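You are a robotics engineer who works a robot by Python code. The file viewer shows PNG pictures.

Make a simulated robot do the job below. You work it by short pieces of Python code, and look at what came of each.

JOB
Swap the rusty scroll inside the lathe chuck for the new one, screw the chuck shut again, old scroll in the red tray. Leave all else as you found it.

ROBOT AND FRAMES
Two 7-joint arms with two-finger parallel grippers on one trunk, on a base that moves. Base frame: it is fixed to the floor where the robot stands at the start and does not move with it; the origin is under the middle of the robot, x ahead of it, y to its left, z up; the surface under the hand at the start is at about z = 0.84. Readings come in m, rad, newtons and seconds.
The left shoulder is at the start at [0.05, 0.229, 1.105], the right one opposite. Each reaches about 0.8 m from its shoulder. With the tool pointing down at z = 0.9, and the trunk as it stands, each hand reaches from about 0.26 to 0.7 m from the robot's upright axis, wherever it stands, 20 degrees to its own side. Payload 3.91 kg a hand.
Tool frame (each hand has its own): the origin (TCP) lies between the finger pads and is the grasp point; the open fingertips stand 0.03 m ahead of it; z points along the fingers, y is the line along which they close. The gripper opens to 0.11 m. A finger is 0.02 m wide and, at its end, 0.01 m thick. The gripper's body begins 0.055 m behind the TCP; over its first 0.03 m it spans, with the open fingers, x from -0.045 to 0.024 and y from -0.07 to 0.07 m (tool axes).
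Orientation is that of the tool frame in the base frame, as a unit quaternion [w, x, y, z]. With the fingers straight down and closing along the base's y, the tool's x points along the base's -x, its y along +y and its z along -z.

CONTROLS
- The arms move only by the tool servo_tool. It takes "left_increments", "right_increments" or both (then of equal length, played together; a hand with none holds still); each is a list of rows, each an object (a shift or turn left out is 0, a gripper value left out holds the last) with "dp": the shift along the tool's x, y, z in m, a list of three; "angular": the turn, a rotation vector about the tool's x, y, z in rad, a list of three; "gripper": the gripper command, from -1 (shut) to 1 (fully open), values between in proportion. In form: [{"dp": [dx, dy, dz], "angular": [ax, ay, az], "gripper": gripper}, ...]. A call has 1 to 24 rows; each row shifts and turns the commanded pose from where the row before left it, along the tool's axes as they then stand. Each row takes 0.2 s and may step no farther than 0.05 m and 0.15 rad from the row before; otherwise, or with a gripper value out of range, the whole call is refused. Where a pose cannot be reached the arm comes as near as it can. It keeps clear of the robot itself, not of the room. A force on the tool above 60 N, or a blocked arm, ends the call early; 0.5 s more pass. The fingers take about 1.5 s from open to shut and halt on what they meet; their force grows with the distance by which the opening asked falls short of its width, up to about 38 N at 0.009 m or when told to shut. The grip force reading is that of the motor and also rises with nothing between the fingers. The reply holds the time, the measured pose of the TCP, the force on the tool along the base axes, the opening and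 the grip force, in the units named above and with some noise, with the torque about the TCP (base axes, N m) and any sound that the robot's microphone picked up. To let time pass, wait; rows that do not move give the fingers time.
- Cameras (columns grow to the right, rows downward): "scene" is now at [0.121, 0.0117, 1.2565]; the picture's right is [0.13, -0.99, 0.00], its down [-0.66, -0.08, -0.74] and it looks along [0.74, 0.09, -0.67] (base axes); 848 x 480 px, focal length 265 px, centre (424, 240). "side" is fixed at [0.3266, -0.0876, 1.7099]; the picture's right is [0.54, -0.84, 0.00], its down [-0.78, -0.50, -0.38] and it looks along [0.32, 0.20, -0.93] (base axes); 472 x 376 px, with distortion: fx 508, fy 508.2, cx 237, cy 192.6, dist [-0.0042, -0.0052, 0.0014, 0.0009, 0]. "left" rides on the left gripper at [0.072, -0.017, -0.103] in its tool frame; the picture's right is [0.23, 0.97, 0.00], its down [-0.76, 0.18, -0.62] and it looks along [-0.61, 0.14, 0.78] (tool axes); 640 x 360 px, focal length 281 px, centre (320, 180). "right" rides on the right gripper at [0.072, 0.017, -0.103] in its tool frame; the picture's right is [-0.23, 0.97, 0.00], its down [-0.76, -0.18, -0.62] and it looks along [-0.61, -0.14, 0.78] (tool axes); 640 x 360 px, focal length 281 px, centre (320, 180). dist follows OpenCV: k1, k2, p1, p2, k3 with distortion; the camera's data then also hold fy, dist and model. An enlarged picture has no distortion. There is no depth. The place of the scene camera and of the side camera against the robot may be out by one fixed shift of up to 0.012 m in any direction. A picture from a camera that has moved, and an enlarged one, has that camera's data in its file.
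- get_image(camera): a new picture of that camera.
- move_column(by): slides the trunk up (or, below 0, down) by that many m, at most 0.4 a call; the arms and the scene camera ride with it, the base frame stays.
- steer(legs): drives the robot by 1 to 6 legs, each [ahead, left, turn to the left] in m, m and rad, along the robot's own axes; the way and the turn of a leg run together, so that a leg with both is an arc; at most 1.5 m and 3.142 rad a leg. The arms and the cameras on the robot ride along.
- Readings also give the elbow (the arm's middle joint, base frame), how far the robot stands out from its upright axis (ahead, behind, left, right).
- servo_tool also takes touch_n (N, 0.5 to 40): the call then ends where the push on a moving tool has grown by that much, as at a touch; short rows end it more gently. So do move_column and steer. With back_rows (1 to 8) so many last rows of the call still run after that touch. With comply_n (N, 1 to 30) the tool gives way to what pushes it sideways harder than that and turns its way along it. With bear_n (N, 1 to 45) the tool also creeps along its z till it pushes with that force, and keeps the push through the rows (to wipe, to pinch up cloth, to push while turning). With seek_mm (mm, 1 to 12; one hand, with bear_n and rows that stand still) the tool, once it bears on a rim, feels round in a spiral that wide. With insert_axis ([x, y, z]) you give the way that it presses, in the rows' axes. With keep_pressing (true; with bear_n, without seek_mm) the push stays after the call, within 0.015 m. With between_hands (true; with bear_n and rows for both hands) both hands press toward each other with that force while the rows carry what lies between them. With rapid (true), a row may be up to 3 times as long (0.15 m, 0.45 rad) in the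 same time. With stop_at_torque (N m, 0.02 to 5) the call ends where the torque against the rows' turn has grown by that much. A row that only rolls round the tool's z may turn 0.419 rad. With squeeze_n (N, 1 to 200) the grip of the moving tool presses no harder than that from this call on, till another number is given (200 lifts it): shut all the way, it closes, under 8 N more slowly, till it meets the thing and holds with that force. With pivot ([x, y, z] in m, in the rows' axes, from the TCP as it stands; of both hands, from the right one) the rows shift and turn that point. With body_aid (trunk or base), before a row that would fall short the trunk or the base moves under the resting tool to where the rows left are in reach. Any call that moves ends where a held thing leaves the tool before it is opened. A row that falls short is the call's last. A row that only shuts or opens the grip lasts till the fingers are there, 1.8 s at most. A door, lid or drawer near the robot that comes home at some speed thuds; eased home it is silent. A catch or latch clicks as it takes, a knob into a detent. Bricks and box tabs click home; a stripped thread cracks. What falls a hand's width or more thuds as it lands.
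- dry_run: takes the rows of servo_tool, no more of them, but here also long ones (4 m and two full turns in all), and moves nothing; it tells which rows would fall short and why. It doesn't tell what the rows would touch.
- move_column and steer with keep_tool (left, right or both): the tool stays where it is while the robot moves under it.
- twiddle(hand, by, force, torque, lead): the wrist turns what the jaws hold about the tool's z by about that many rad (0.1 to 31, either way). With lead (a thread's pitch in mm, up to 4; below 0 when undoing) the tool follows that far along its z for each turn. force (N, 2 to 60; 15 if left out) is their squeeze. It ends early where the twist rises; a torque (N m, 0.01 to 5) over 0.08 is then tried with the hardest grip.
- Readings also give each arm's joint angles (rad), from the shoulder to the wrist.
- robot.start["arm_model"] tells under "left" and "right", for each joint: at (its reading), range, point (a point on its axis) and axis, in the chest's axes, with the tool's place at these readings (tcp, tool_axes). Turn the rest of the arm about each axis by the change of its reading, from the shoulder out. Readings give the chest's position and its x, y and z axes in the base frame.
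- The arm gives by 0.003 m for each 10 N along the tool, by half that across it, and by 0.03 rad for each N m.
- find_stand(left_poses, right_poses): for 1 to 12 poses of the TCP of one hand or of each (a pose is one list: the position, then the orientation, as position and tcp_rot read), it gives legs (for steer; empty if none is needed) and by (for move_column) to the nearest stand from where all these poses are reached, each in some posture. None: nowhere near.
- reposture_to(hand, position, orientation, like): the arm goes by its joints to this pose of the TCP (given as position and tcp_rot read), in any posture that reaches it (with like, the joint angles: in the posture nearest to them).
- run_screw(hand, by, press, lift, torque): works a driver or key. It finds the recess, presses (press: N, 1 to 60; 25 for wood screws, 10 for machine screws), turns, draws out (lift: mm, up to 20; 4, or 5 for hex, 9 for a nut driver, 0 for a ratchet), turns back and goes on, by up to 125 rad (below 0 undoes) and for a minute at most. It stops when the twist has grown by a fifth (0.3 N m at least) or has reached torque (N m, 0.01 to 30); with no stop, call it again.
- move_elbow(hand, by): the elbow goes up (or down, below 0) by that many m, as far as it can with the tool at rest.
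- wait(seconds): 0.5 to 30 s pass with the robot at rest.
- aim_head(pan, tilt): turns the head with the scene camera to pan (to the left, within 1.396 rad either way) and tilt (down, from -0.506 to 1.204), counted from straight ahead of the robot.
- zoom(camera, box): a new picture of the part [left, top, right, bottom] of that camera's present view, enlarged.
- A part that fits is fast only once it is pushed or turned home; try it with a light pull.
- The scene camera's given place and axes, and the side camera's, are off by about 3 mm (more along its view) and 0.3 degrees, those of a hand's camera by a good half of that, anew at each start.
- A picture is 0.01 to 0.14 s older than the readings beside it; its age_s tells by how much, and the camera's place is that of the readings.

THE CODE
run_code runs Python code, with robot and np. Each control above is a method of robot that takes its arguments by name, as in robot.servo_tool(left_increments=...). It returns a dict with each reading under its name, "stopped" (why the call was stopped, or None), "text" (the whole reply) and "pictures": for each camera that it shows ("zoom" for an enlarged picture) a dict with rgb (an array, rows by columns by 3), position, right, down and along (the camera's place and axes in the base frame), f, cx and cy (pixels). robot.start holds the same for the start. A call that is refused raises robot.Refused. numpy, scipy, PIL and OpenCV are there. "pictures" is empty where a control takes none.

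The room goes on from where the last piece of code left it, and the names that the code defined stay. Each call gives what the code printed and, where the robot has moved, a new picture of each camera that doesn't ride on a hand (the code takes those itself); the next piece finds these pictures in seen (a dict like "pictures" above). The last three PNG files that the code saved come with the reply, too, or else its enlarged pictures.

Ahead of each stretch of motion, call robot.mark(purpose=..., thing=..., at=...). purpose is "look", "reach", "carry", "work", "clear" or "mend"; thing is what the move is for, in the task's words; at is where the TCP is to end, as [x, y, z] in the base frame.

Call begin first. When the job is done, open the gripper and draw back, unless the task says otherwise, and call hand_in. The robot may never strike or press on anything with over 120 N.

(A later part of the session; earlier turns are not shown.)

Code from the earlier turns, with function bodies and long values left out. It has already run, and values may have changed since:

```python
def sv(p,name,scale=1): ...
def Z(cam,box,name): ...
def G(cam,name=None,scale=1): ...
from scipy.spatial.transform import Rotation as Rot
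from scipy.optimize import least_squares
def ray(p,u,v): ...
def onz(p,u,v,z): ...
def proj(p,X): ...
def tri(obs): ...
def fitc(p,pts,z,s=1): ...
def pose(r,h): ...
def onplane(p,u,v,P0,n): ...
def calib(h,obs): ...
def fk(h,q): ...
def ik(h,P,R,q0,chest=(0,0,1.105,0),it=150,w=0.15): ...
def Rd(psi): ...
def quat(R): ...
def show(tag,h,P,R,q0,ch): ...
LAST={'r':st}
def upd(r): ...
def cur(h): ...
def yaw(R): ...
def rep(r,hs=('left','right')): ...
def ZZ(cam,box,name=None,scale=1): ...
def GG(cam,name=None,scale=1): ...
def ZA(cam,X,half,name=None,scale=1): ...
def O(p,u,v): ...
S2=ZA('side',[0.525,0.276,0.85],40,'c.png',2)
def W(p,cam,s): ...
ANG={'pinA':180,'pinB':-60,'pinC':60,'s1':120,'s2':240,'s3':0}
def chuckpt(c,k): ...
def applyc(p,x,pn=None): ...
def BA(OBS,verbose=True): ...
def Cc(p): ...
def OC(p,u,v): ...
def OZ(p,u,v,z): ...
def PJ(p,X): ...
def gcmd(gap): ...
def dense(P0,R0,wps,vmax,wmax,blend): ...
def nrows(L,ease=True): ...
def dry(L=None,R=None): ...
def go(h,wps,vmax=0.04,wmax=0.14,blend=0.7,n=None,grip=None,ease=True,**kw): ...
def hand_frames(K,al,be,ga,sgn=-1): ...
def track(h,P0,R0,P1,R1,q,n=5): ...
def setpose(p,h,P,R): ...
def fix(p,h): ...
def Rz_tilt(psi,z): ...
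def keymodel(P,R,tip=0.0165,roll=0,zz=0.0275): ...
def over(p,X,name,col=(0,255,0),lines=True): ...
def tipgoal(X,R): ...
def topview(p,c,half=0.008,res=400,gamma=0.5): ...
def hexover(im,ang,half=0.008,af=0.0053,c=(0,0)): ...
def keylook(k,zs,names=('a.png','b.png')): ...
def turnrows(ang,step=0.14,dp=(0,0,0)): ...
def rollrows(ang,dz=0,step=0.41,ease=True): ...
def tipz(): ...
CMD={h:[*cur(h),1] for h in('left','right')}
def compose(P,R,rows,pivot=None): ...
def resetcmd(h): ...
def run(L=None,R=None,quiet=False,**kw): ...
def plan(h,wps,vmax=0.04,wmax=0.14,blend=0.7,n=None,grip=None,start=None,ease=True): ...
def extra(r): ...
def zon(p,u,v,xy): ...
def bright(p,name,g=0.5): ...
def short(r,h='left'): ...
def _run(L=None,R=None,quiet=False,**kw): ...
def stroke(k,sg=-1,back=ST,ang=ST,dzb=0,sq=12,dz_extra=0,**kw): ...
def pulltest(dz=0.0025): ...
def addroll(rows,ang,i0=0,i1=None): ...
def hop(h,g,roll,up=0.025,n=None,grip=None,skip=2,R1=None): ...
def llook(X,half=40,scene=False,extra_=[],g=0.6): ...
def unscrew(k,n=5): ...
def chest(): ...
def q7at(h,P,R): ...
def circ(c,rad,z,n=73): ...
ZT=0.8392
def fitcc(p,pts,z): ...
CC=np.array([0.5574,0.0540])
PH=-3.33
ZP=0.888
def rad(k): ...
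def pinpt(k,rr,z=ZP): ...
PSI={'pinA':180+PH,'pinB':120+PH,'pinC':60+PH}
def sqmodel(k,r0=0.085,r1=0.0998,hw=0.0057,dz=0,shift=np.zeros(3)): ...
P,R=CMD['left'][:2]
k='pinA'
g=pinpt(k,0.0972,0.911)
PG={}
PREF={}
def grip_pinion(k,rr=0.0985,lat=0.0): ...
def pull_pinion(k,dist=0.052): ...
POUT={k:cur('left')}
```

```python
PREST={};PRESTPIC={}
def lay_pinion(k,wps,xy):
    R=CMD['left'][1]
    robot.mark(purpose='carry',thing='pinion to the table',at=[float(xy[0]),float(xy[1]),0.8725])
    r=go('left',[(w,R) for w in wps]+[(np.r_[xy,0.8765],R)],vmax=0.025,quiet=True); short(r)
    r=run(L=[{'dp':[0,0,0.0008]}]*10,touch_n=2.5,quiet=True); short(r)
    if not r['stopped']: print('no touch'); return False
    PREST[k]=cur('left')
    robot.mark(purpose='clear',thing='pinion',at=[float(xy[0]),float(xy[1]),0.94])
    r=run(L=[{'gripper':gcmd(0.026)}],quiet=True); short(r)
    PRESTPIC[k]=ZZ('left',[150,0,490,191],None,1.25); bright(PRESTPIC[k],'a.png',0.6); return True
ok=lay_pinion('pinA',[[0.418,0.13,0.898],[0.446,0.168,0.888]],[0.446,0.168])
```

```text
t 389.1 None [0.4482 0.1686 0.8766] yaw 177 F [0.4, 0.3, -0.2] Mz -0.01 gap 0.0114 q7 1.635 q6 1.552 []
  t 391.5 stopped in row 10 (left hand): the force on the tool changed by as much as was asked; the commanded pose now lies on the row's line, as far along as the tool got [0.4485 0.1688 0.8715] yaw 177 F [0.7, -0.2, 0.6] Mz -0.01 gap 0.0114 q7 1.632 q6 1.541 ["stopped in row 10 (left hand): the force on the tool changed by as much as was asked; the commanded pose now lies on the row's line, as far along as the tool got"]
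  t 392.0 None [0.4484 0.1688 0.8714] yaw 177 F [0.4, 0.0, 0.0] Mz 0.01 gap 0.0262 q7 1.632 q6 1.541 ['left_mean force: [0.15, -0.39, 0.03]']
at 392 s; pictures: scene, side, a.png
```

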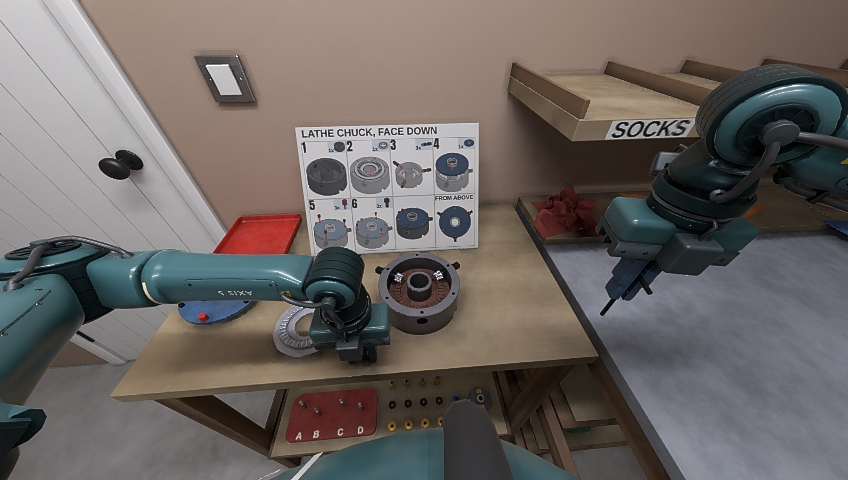

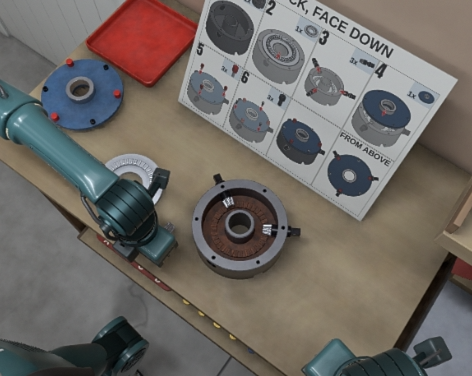

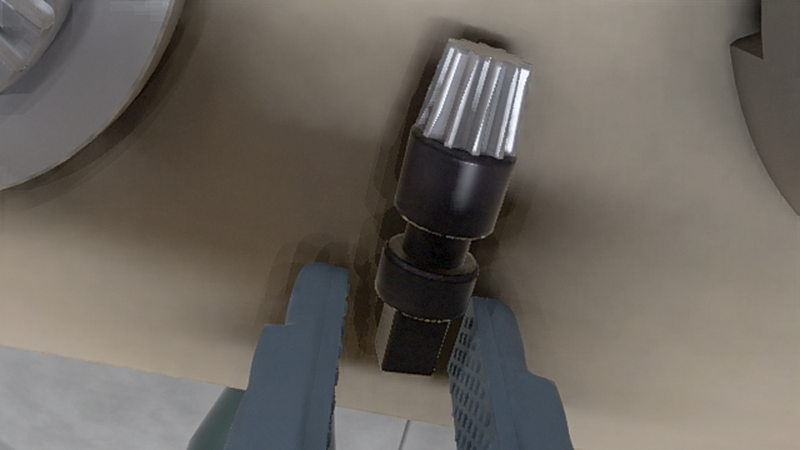

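```python
def short(r,h='left'):
    P,R=pose(r,h); print('  t %.1f'%r['t'],(r['stopped'] or '')[:40],P,'yaw %.0f'%yaw(R),'F',r[h+'_wrist_force'],'M',r[h+'_moment'],'gap',r[h+'_finger_gap'],'q7',r[h+'_joint angles'][6],[l for l in extra(r) if 'allow' not in l and not l.startswith('stopped') and ('mean' not in l or l.startswith(h))])
def over_pinion(k,via):
    P,R=CMD['left'][:2]; g=pinpt(k,0.0985,0.9115); Rk=Rd(PSI[k])
    robot.mark(purpose='reach',thing='pinion',at=[float(x) for x in g])
    rows=plan('left',[(np.r_[P[:2],0.945],R)]+via+[(g+[0,0,0.045],Rk),(g+[0,0,0.025],Rk)],vmax=0.04)
    t=dry(rows)
    if 'every' not in t: return
    r=run(L=rows)
    return llook(pinpt(k,0.0972,ZP+0.006),half=60,extra_=[sqmodel(k,r1=0.1005,hw=0.006),circ(CC,0.064,0.9041),circ(CC,0.08,0.9035)])[0]
k='pinB'
A1=over_pinion(k,[([0.50,0.10,0.965],Rd(155))])
a=ZA('scene',[0.475,0.168,0.85],22,'b.png',0.8)
```

```text
dry: every row is in reach
t 394.9 stopped None
  left [ 0.5995 -0.0298  0.9384] yaw 116.7 z [ 0.0014  0.0062 -1.    ] F [0.5, -0.2, 0.0] M [-0.02, -0.01, -0.01] gap 0.0262 gf 0.1 q [ 1.42  0.11 -1.47  1.2  -1.74  1.6   0.22]
   track err mm [-2.1  4.2  1.9] mrad [ 6. -1. -0.] n 1
pred [[396.0, 228.0]]  in tool [0.0036 0.0002 0.0444]
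at 395 s; pictures: scene, side, a.png, b.png
```

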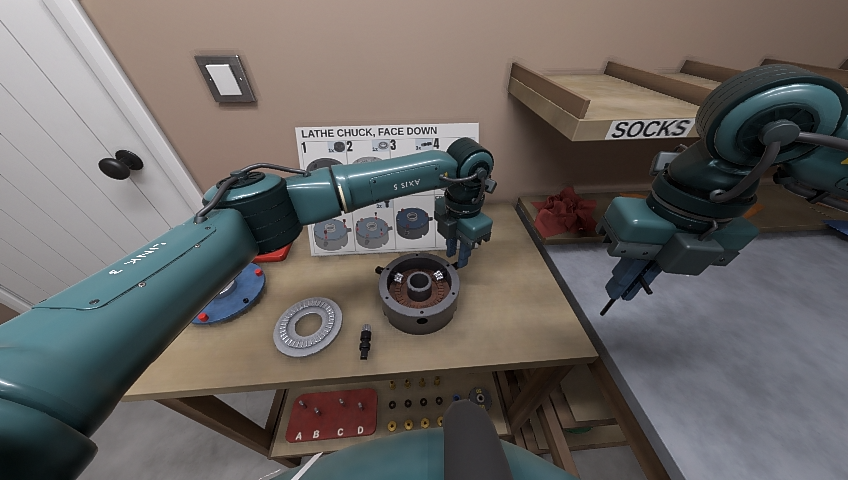

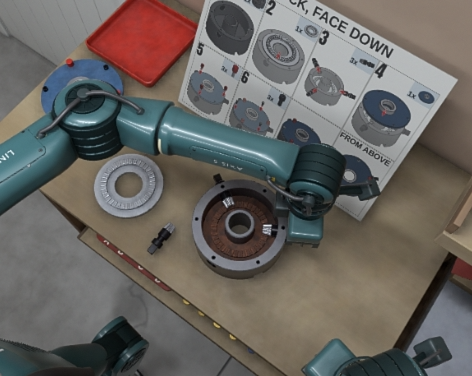

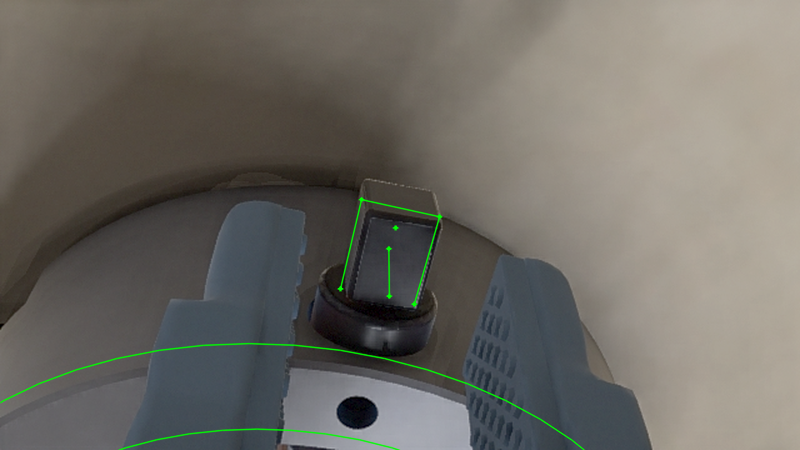

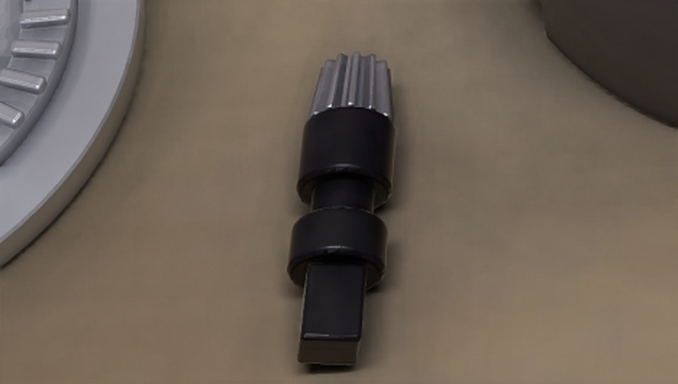

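```python
r=upd(robot.wait(seconds=0.5)); rep(r,['left']); print(CMD['left'][0])
A1,_=llook(pinpt(k,0.0972,ZP+0.006),half=60,extra_=[sqmodel(k,r1=0.1005,hw=0.006),circ(CC,0.064,0.9041),circ(CC,0.08,0.9035)])
raw=robot.get_image(camera='left')['pictures']['left']; P,R=cur('left'); print(raw['position']-R@np.array([0.072,-0.017,-0.103]))
```

```text
t 395.4 stopped None
  left [ 0.6003 -0.0312  0.9361] yaw 116.7 z [ 0.0011  0.0017 -1.    ] F [0.0, 1.0, 0.5] M [0.01, -0.05, 0.02] gap 0.0262 gf 0.1 q [ 1.42  0.12 -1.47  1.2  -1.74  1.6   0.23]
[ 0.6006 -0.0319  0.9374]
pred [[397.0, 227.0]]  in tool [0.0019 0.0002 0.0421]
[ 0.5995 -0.0315  0.9358]
at 395 s; pictures: scene, side, a.png
```

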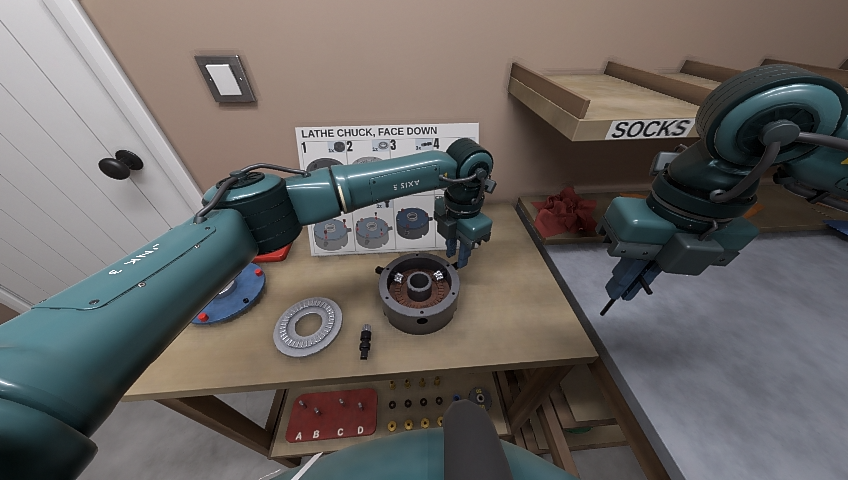

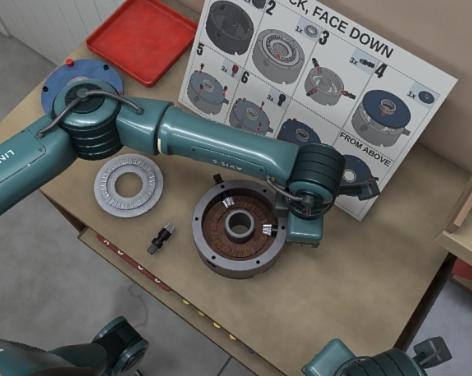

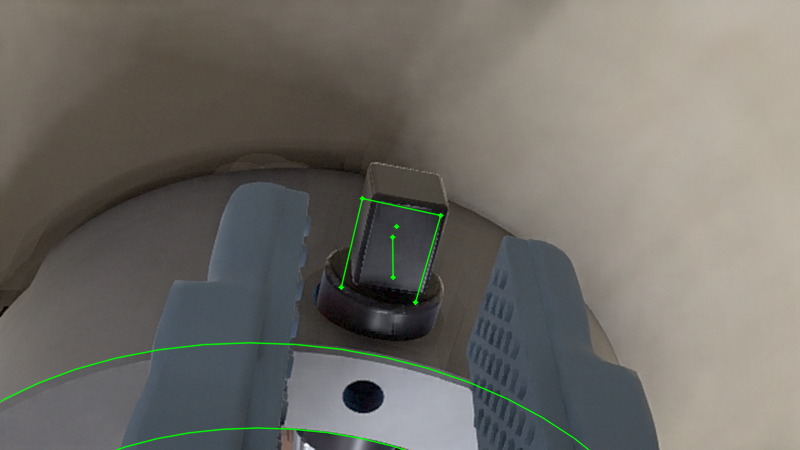

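```python
def go(h,wps,vmax=0.04,wmax=0.14,blend=0.7,n=None,grip=None,ease=True,settle=2,**kw):
    rows=plan(h,wps,vmax,wmax,blend,n,grip,ease=ease)+[{}]*settle
    return run(**{'L' if h=='left' else 'R':rows},**kw)
resetcmd('left'); CMD['left'][2]=2
r=grip_pinion(k,lat=-0.001); bright(PREF[k],'c.png',0.6)
if 0.010<r['left_finger_gap']<0.0125 and np.linalg.norm(r['left_wrist_force'])<12:
    r=pull_pinion(k,0.053)
    POUT[k]=cur('left'); PREF[k+'out']=ZZ('left',[150,60,490,251],None,1.25); bright(PREF[k+'out'],'b.png',0.6)
    a=ZA('scene',pinpt(k,0.11),26,'a.png',1)
```

```text
t 396.9 stopped None
  left [ 0.6007 -0.0369  0.9154] yaw 116.6 z [-0.0004 -0.0045 -1.    ] F [-0.5, 0.4, -0.4] M [0.02, -0.03, 0.01] gap 0.0225 gf 0.2 q [ 1.39  0.09 -1.49  1.16 -1.76  1.55  0.21]
  >> ['left_mean force: [-0.22, 0.2, 0.01]', 'right_mean force: [0.29, -0.2, -0.31]']
   track err mm [-0.  -2.4  3.9] mrad [-4.  0. -2.] n 2
t 398.1 stopped None
  left [ 0.6015 -0.0358  0.9152] yaw 116.8 z [ 0.0017 -0.001  -1.    ] F [2.4, 0.6, 0.1] M [0.03, -0.05, -0.04] gap 0.0114 gf 28.7 q [ 1.39  0.09 -1.49  1.16 -1.76  1.55  0.21]
  >> ['left_mean force: [0.74, 0.47, 0.08]', 'right_mean force: [-0.01, 0.11, -0.25]']
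   track err mm [ 0.8 -0.5  2.4] mrad [ 0. -2.  2.] n 3
t 401.0 stopped None
  left [ 0.6247 -0.0843  0.9127] yaw 116.8 z [-0.0004 -0.0045 -1.    ] F [0.0, -0.3, 0.3] M [-0.04, -0.01, -0.01] gap 0.0114 gf 28.4 q [ 1.41 -0.14 -1.49  0.76 -1.75  1.52  0.04]
   track err mm [-0.1 -1.7 -0.1] mrad [-3.  0.  2.] n 3
at 401 s; pictures: scene, side, c.png, b.png, a.png
```

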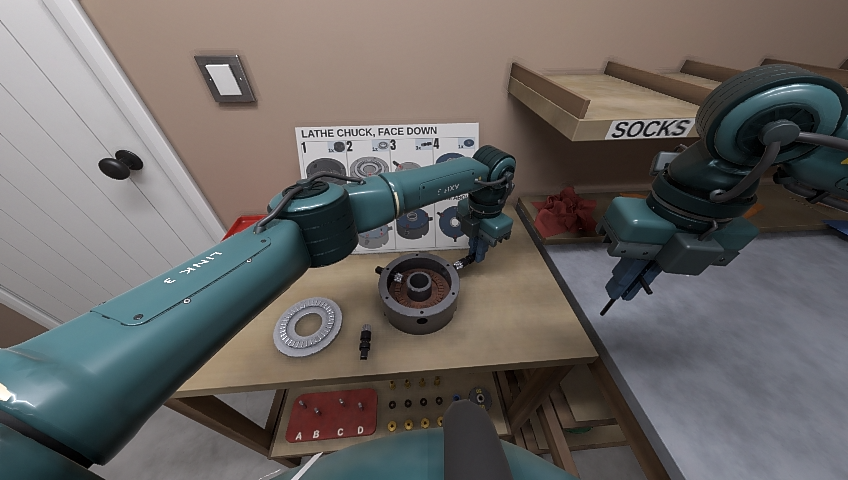

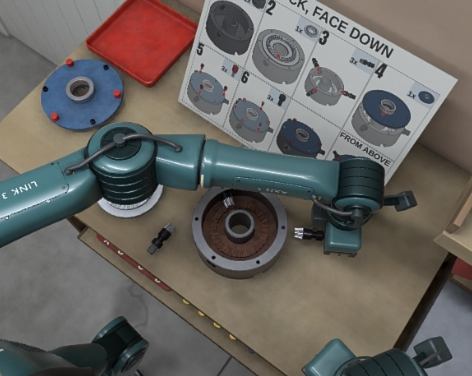

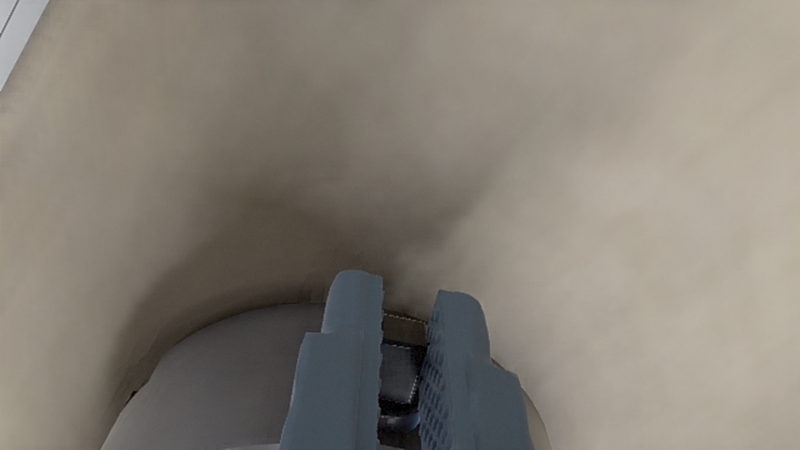

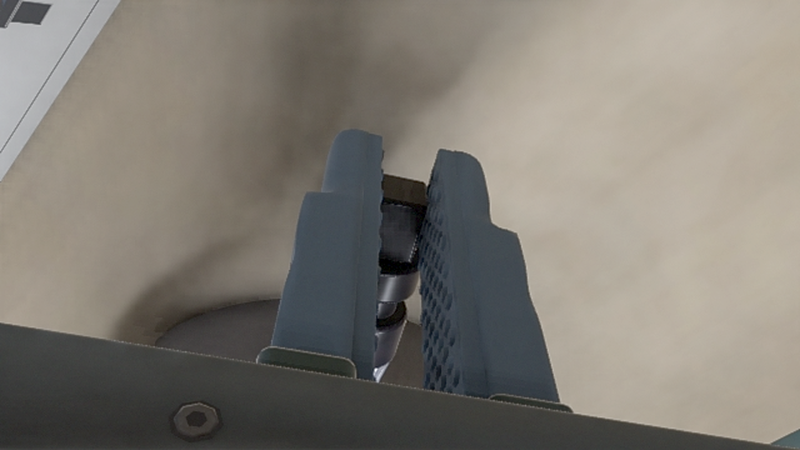

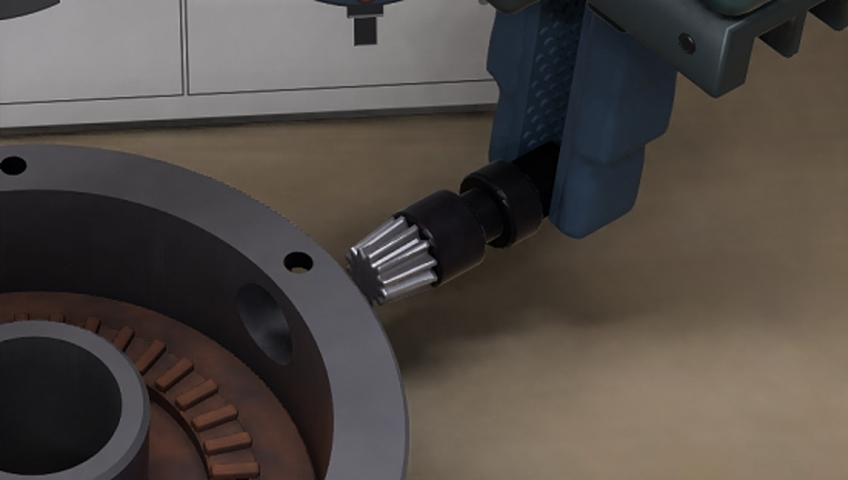

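```python
def lay_pinion(k,wps,xy):
    R=CMD['left'][1]; z0=ZT+0.0095+PG[k][0][2]-ZP
    robot.mark(purpose='carry',thing='pinion to the table',at=[float(xy[0]),float(xy[1]),float(z0)])
    r=go('left',[(w,R) for w in wps]+[(np.r_[xy,z0+0.004],R)],vmax=0.02,quiet=True,settle=0); short(r)
    r=run(L=[{'dp':[0,0,0.0008]}]*14,touch_n=2.5,quiet=True); short(r)
    if not r['stopped']: print('no touch'); return False
    PREST[k]=cur('left')
    robot.mark(purpose='clear',thing='pinion',at=[float(xy[0]),float(xy[1]),0.94])
    r=run(L=[{'gripper':gcmd(0.026)}],quiet=True); short(r)
    PRESTPIC[k]=ZZ('left',[150,0,490,191] if k!='pinB' else [150,60,490,251],None,1.25); bright(PRESTPIC[k],'c.png',0.6); return True
def over_pinion(k,via):
    P,R=CMD['left'][:2]; g=pinpt(k,0.0985,0.9115); Rk=Rd(PSI[k])
    robot.mark(purpose='reach',thing='pinion',at=[float(x) for x in g])
    rows=plan('left',[(np.r_[P[:2],0.945],R)]+via+[(g+[0,0,0.045],Rk),(g+[0,0,0.025],Rk)],vmax=0.04)+[{}]*2
    t=dry(rows)
    if 'every' not in t: return
    r=run(L=rows)
    return llook(pinpt(k,0.0972,ZP+0.006),half=60,extra_=[sqmodel(k,r1=0.1005,hw=0.006),circ(CC,0.064,0.9041),circ(CC,0.08,0.9035)])[0]
ok=lay_pinion('pinB',[],CMD['left'][0][:2]+[0.0,-0.004])
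if ok:
    k='pinC'; A1=over_pinion(k,[([0.615,0.03,0.962],Rd(88))])
```

```text
t 402.2  [ 0.6243 -0.0877  0.8819] yaw 117 F [0.1, 0.2, 0.4] M [-0.04, -0.06, -0.01] gap 0.0114 q7 0.01 []
  t 405.0 stopped in row 12 (left hand): the force [ 0.625  -0.088   0.8741] yaw 117 F [-0.2, 0.6, 0.5] M [0.02, 0.01, -0.02] gap 0.0114 q7 -0.003 []
  t 405.6  [ 0.6255 -0.0876  0.8741] yaw 117 F [0.1, 0.0, -0.2] M [-0.01, -0.01, 0.0] gap 0.0267 q7 -0.005 ['left_mean force: [0.01, 0.03, 0.33]']
dry: every row is in reach
t 408.5 stopped None
  left [0.6102 0.1363 0.9365] yaw 56.6 z [ 0.0045  0.0001 -1.    ] F [-0.6, 0.7, 0.1] M [0.03, 0.01, -0.02] gap 0.0267 gf 0.1 q [ 1.42  0.64 -1.49  1.66 -1.7   1.57 -0.89]
  >> ['left_mean force: [0.48, 0.34, -0.21]', 'right_mean force: [-0.01, -0.09, 0.03]']
   track err mm [-1.3  0.  -0. ] mrad [ 0. -4. -2.] n 1
pred [[397.0, 227.0]]  in tool [ 0.0007 -0.001   0.0425]
at 409 s; pictures: scene, side, c.png, a.png
```

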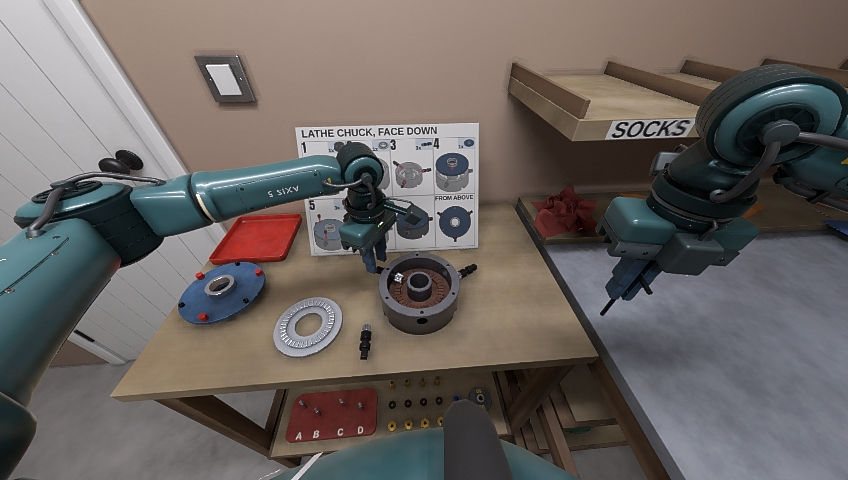

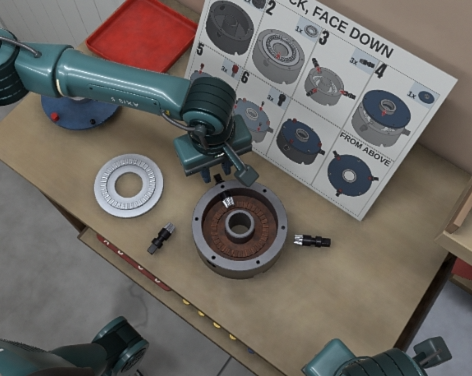

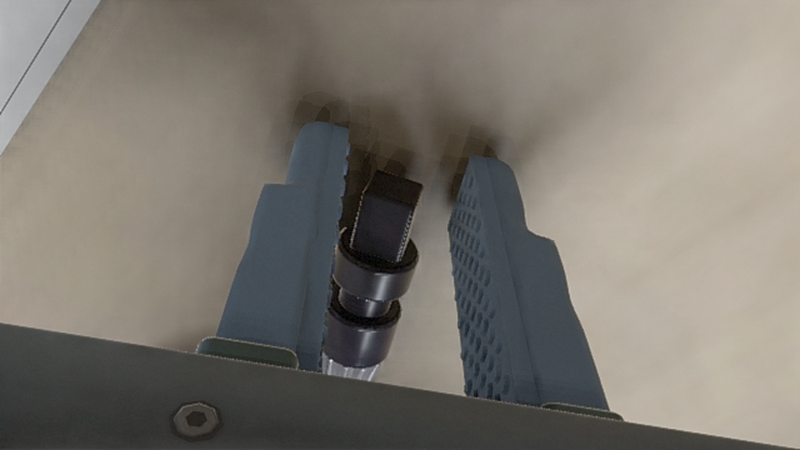

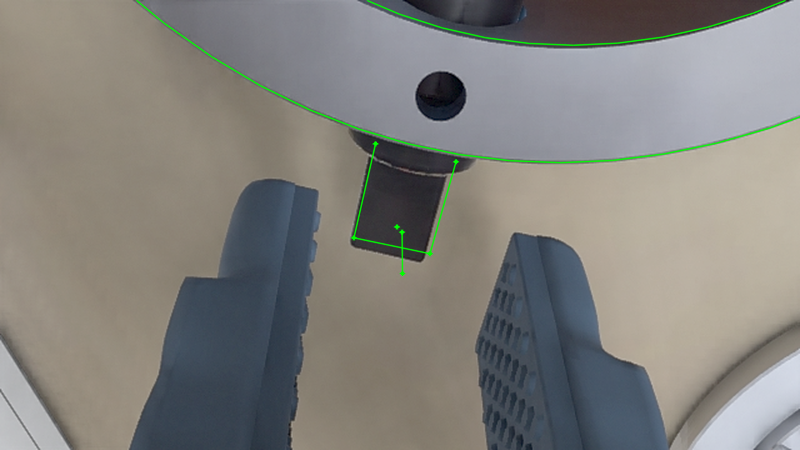

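```python
r=grip_pinion(k,lat=-0.0004)
if 0.010<r['left_finger_gap']<0.0125 and np.linalg.norm(r['left_wrist_force'])<12:
    r=pull_pinion(k,0.053)
    POUT[k]=cur('left'); PREF[k+'out']=ZZ('left',[150,0,490,191],None,1.25)
    if not r['stopped']: ok=lay_pinion(k,[],CMD['left'][0][:2]+rad(k)[:2]*0.005)
N1=ZA('left',[0.525,0.276,0.85],75,'a.png',2)
N2=ZA('scene',[0.525,0.276,0.85],33,'b.png',1.5)
```

```text
t 410.0 stopped None
  left [0.6107 0.1355 0.9112] yaw 56.6 z [-0.0062 -0.0011 -1.    ] F [-0.4, 0.2, 0.1] M [0.02, -0.05, -0.03] gap 0.0221 gf 0.1 q [ 1.38  0.63 -1.51  1.63 -1.72  1.53 -0.9 ]
  >> ['left_mean force: [0.12, -0.04, -0.09]', 'right_mean force: [0.11, -0.31, -0.03]']
   track err mm [-1.2 -0.6 -0.3] mrad [-1.  6. -2.] n 2
t 411.0 stopped None
  left [0.6107 0.1355 0.911 ] yaw 56.6 z [-0.0062 -0.0011 -1.    ] F [-0.3, 0.2, -0.3] M [0.04, 0.01, 0.02] gap 0.0116 gf 24.3 q [ 1.38  0.63 -1.51  1.63 -1.72  1.53 -0.9 ]
  >> ['left_mean force: [0.0, 0.07, 0.26]', 'right_mean force: [-0.17, -0.27, -0.17]']
   track err mm [-0.8 -0.4 -0.4] mrad [-1.  4. -1.] n 3
t 413.8 stopped None
  left [0.6415 0.1803 0.9108] yaw 56.6 z [-0.0062 -0.0011 -1.    ] F [0.2, 0.5, 0.1] M [0.0, -0.05, -0.01] gap 0.0116 gf 24.2 q [ 1.38  0.72 -1.5   1.57 -1.71  1.52 -1.04]
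   track err mm [ 0.9  0.1 -0.6] mrad [-1.  4. -1.] n 3
  t 415.5  [0.6455 0.1846 0.8746] yaw 57 F [-0.1, -1.3, 0.1] M [0.03, -0.03, -0.02] gap 0.0116 q7 -1.072 []
  t 417.8 stopped in row 9 (left hand): the force  [0.6446 0.1854 0.8704] yaw 57 F [-0.8, -0.3, 0.2] M [-0.01, 0.04, 0.0] gap 0.0116 q7 -1.072 []
  t 418.4  [0.6446 0.1854 0.8704] yaw 57 F [-0.6, 0.3, -0.5] M [0.03, 0.01, -0.05] gap 0.0264 q7 -1.072 ['left_mean force: [-0.16, 0.09, 0.31]']
at 418 s; pictures: scene, side, c.png, a.png, b.png
```

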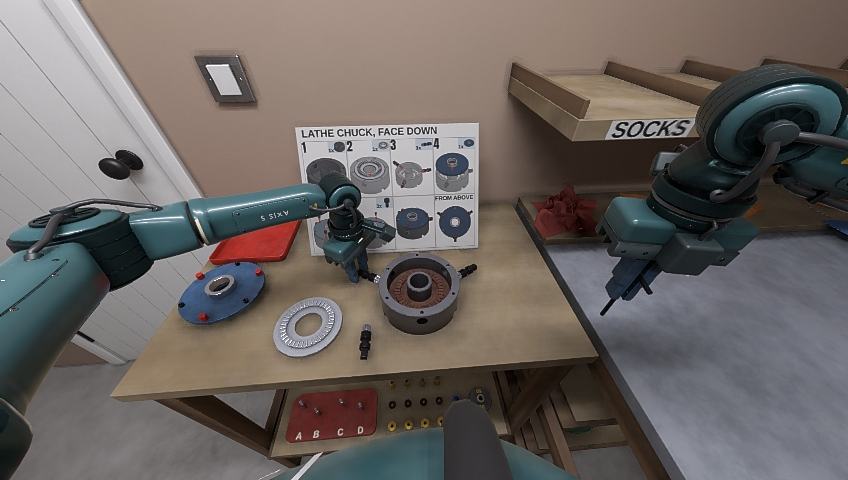

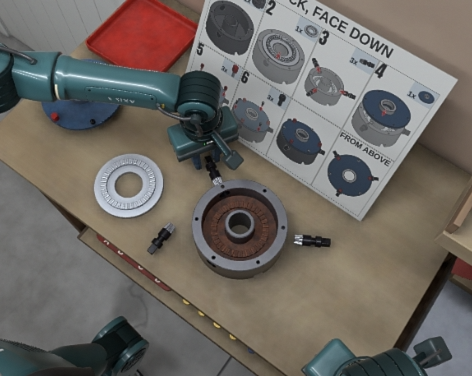

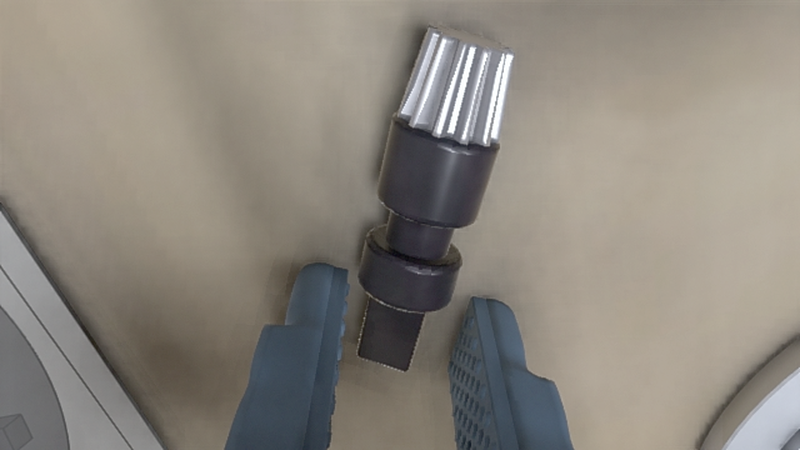

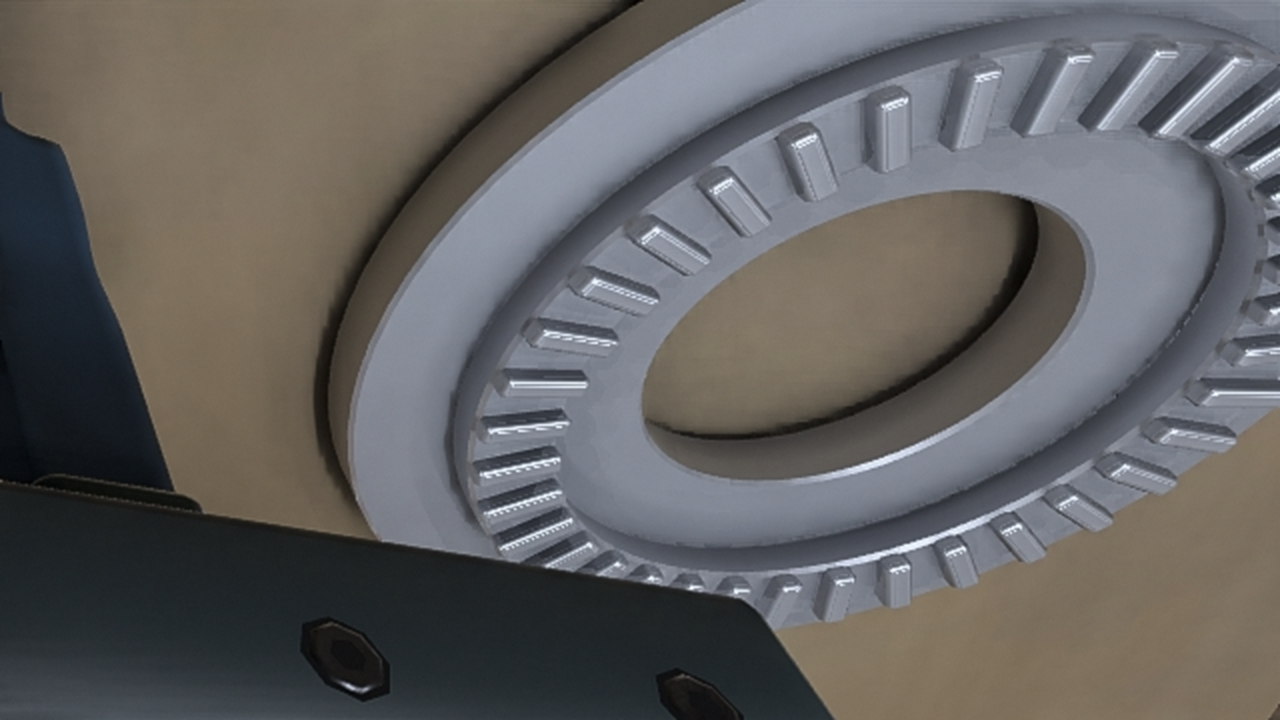

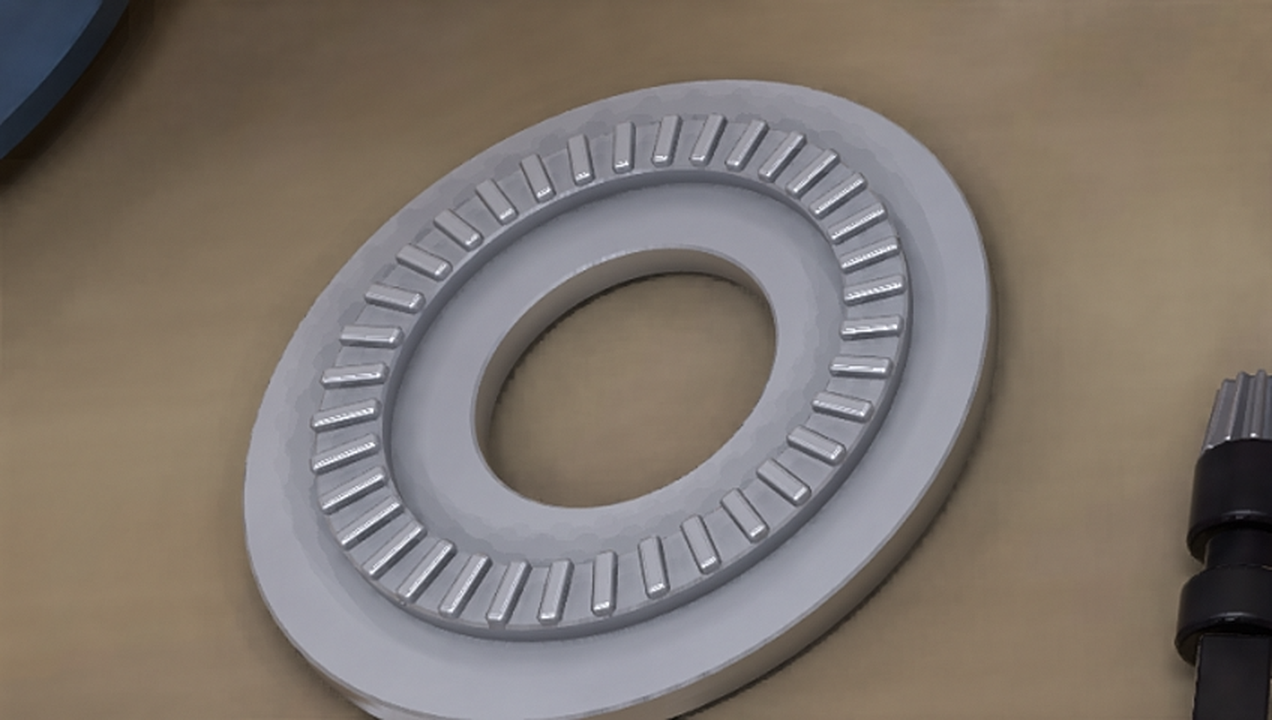

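```python
E=[(N1,'ob',[(330,385),(400,215),(500,105),(640,2)]),(N1,'ot',[(349,440),(420,265),(550,130),(745,2)]),(N1,'it',[(642,400),(760,482),(900,466),(1095,270),(980,190),(750,265)]),(N1,'ib',[(750,437),(900,392),(1037,235)]),
(N1,'rob',[(452,420),(560,232),(760,100),(1000,25)]),(N1,'rot',[(470,460),(600,245),(780,118),(1000,52)]),(N1,'rib',[(760,547),(1000,482),(1225,215)]),(N1,'rit',[(760,572),(1000,508),(1258,230)]),
(N2,'ot',[(244,495),(735,79),(991,295),(400,211),(850,578)]),(N2,'it',[(472,410),(675,245),(779,335),(585,509)]),(N2,'ib',[(685,272),(490,430)]),(N2,'rit',[(690,169),(383,440),(500,224)]),(N2,'rib',[(690,183),(392,440),(507,237)]),(N2,'rot',[(540,627),(908,290),(314,460)]),(N2,'rob',[(545,641)]),
(S2,'ot',[(143,390),(497,72),(795,345),(445,667)]),(S2,'it',[(333,378),(485,241),(603,350),(460,488)])]
def cdef(x,n):
    cx,cy,R0,Ri,Ro,Rn,t,h=x[:8]
    return {'ob':(R0,0),'ot':(R0,t),'it':(Ri,t),'ib':(Ri,0),'rob':(Ro,t),'rot':(Ro,t+h),'rib':(Rn,t),'rit':(Rn,t+h)}[n]
def f(x):
    e=[]
    for p,n,pts in E:
        rr,z=cdef(x,n); off=x[8:10] if p is N1 else np.zeros(2)
        for uv in pts: e.append(np.linalg.norm(OZ(p,*uv,ZT+z)[:2]-x[:2]-off)-rr)
    return np.array(e)*1000
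s=least_squares(f,[0.525,0.276,0.0625,0.025,0.05,0.04,0.01,0.004,0,0],x_scale=0.001,loss='soft_l1',f_scale=0.3); print(np.round(s.x*1000,1),np.round(np.std(s.fun),2)); SCR=s.x
c=SCR[:2]+SCR[8:10]
over(N1,[circ(c,cdef(SCR,n)[0],ZT+cdef(SCR,n)[1],200) for n in('ob','ot','it','rob','rot','rit')]+[circ(c,SCR[4]-0.001,ZT+SCR[6]+SCR[7]+0.002,200)],'a.png')
O3=ZA('scene',np.r_[CC,0.885],36,None,1.5)
zf=0.869
over(O3,[circ(CC,0.063,zf,200),circ(CC,0.0252,zf,200),circ(CC,SCR[5],zf+SCR[7],200),circ(CC,SCR[4],zf+SCR[7],200),circ(CC,0.0246,0.902,200)],'b.png')
```

```text
[526.  275.3  63.2  25.9  49.7  39.4   8.7   4.4  -0.1   1.2] 0.63
at 418 s; pictures: a.png, b.png
```

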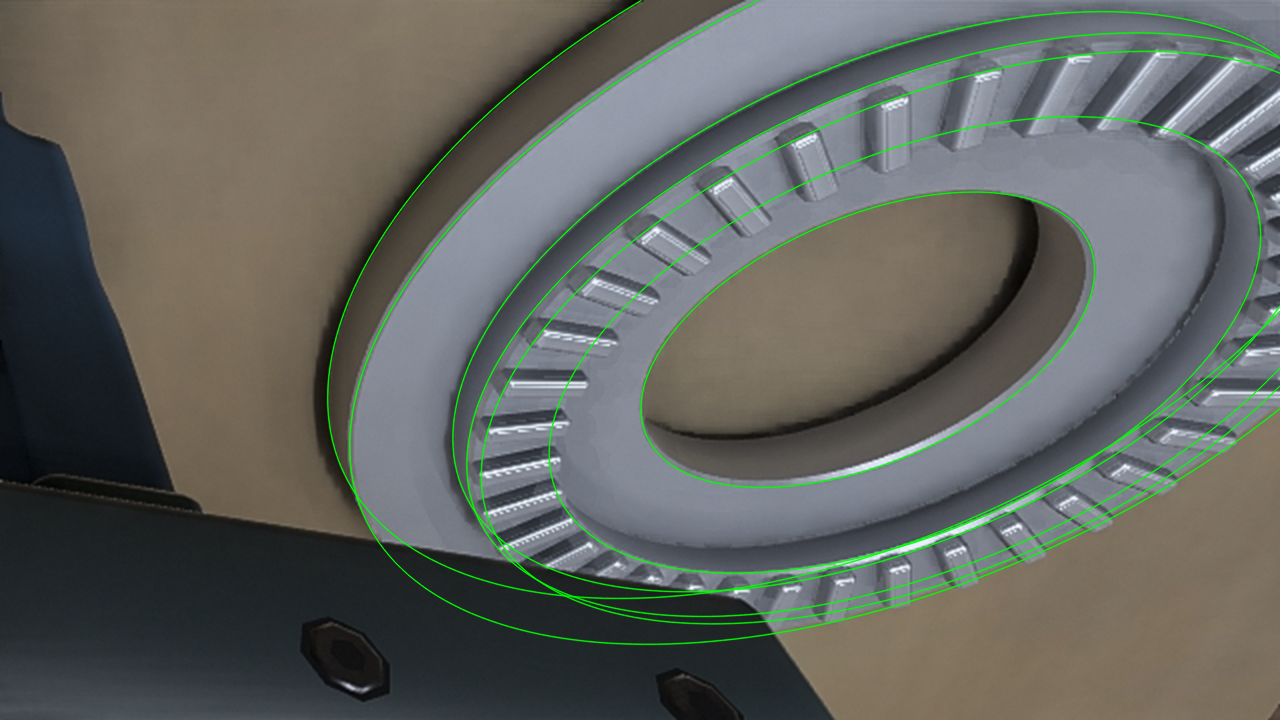

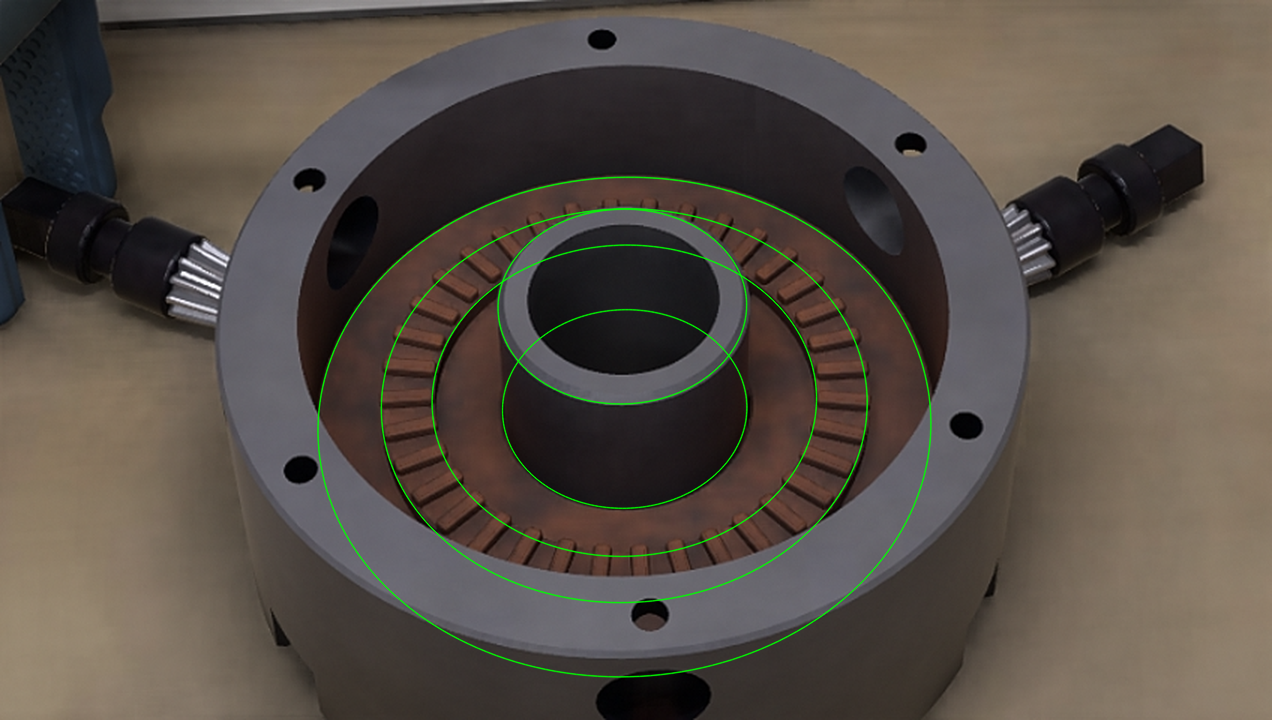

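```python
P,R=CMD['left'][:2]; PSS=45
robot.mark(purpose='reach',thing='rusty scroll',at=[float(CC[0]),float(CC[1]),0.8995])
r=go('left',[(np.r_[P[:2],0.95],R),(np.r_[CC,0.962],Rd(PSS)),(np.r_[CC,0.941],Rd(PSS))],vmax=0.035,grip=(0.0528,0.25))
def bodylook(name='a.png',extra_=[]):
    P,R=cur('left'); a=ZZ('left',[40,0,600,315],None,2)
    B=dict(a); B['rgb']=(255*(np.asarray(a['rgb'])/255.)**0.65).astype(np.uint8)
    over(B,[circ(CC,0.0246,0.902,100),circ(CC,0.019,0.9041,100),circ(CC,0.064,0.9041,200)]+extra_,name); return a
a=bodylook(extra_=[circ(CC,0.0394,0.8734,200)])
P,R=cur('left'); print(R.T@(np.r_[CC,0.904]-P))
b=ZA('scene',np.r_[CC,0.90],24,'b.png',1)
```

```text
t 421.1 stopped None
  left [0.5553 0.0522 0.9433] yaw 45.0 z [ 0.0048  0.0041 -1.    ] F [-1.1, -0.1, -0.4] M [-0.01, -0.03, 0.03] gap 0.0525 gf 0.0 q [ 1.42  0.42 -1.49  1.67 -1.71  1.61 -0.85]
  >> ['left_mean force: [0.13, -0.15, -0.38]', 'right_mean force: [-0.24, 0.0, -0.14]']
   track err mm [-2.1 -1.8  2.3] mrad [ 4. -5.  0.] n 1
[-0.0025 -0.0002  0.0393]
at 421 s; pictures: scene, side, a.png, b.png
```

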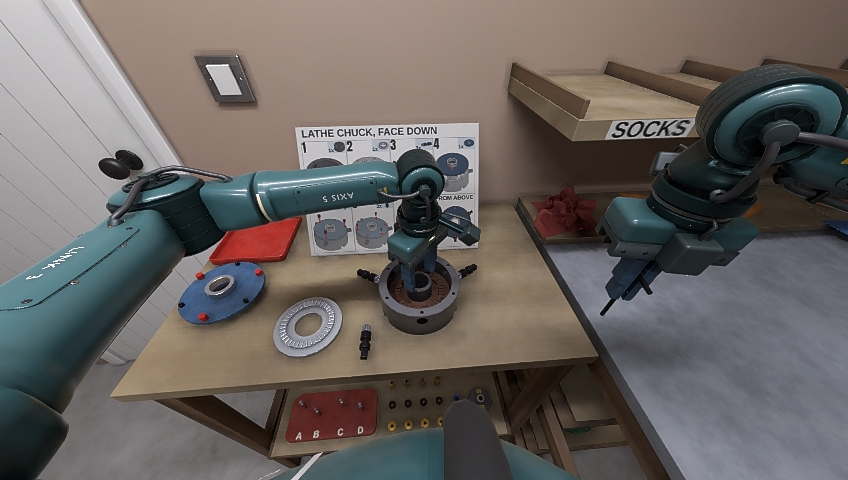

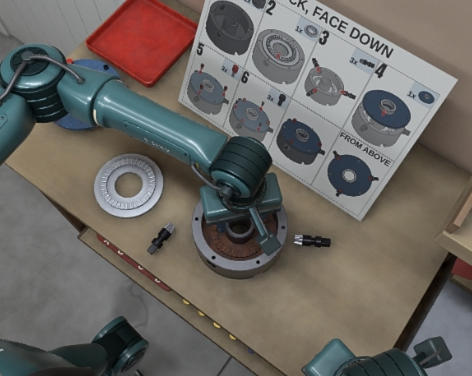

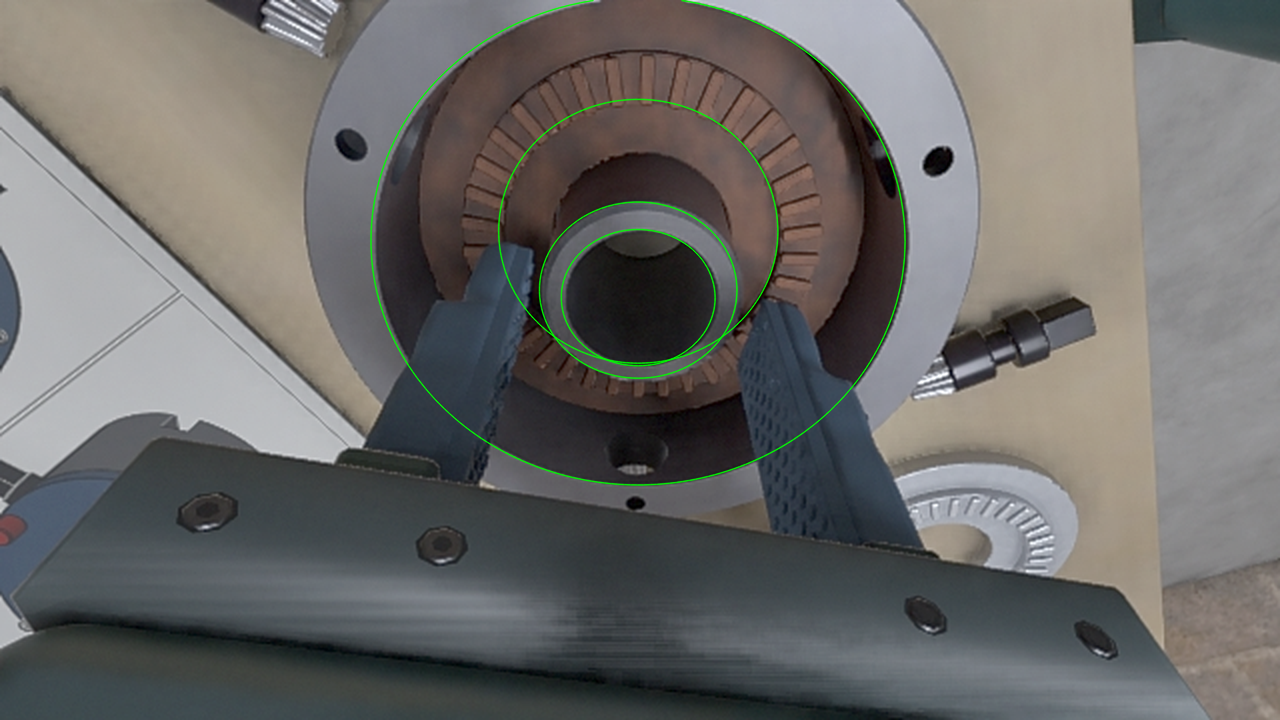

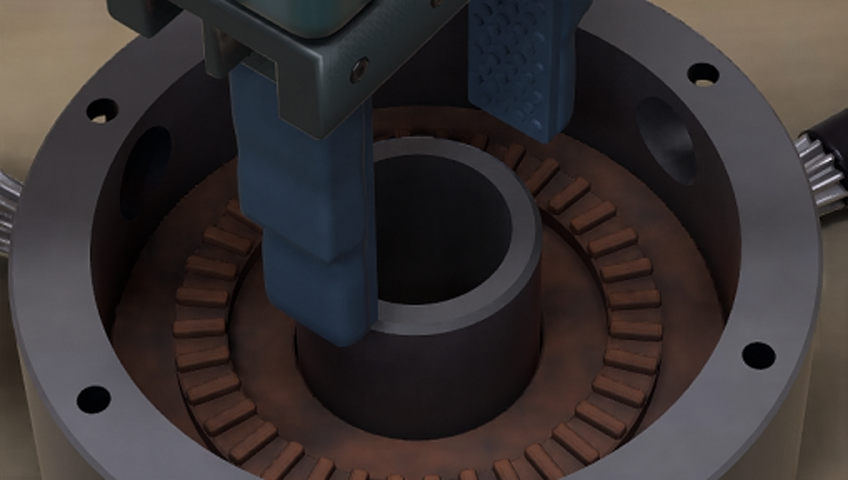

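```python
rows=plan('left',[(np.r_[CC+[0.0004,0.0003],0.932],Rd(PSS)),(np.r_[CC+[0.0004,0.0003],0.9035],Rd(PSS))],vmax=0.005,blend=0.3,ease=False)
r=run(L=rows,touch_n=5)
if not r['stopped']:
    r=run(L=[{'dp':[0,0,0.0007]}]*14,touch_n=2.5)
a=bodylook(extra_=[circ(CC,0.0394,0.8734,200)])
P,R=cur('left'); print(R.T@(np.r_[CC,0.869]-P))
```

```text
t 422.2 stopped stopped in row 3 (left hand): the force on the tool changed by as much as was asked; the commanded pose now lies on the row's line, as far along as the tool got
  left [0.5576 0.0542 0.9359] yaw 45.0 z [ 0.004  0.006 -1.   ] F [-0.6, 0.2, 0.8] M [-0.01, 0.05, 0.04] gap 0.0523 gf 0.2 q [ 1.41  0.42 -1.5   1.66 -1.72  1.6  -0.86]
[ 0.0008 -0.0001  0.0669]
at 422 s; pictures: scene, side, a.png
```

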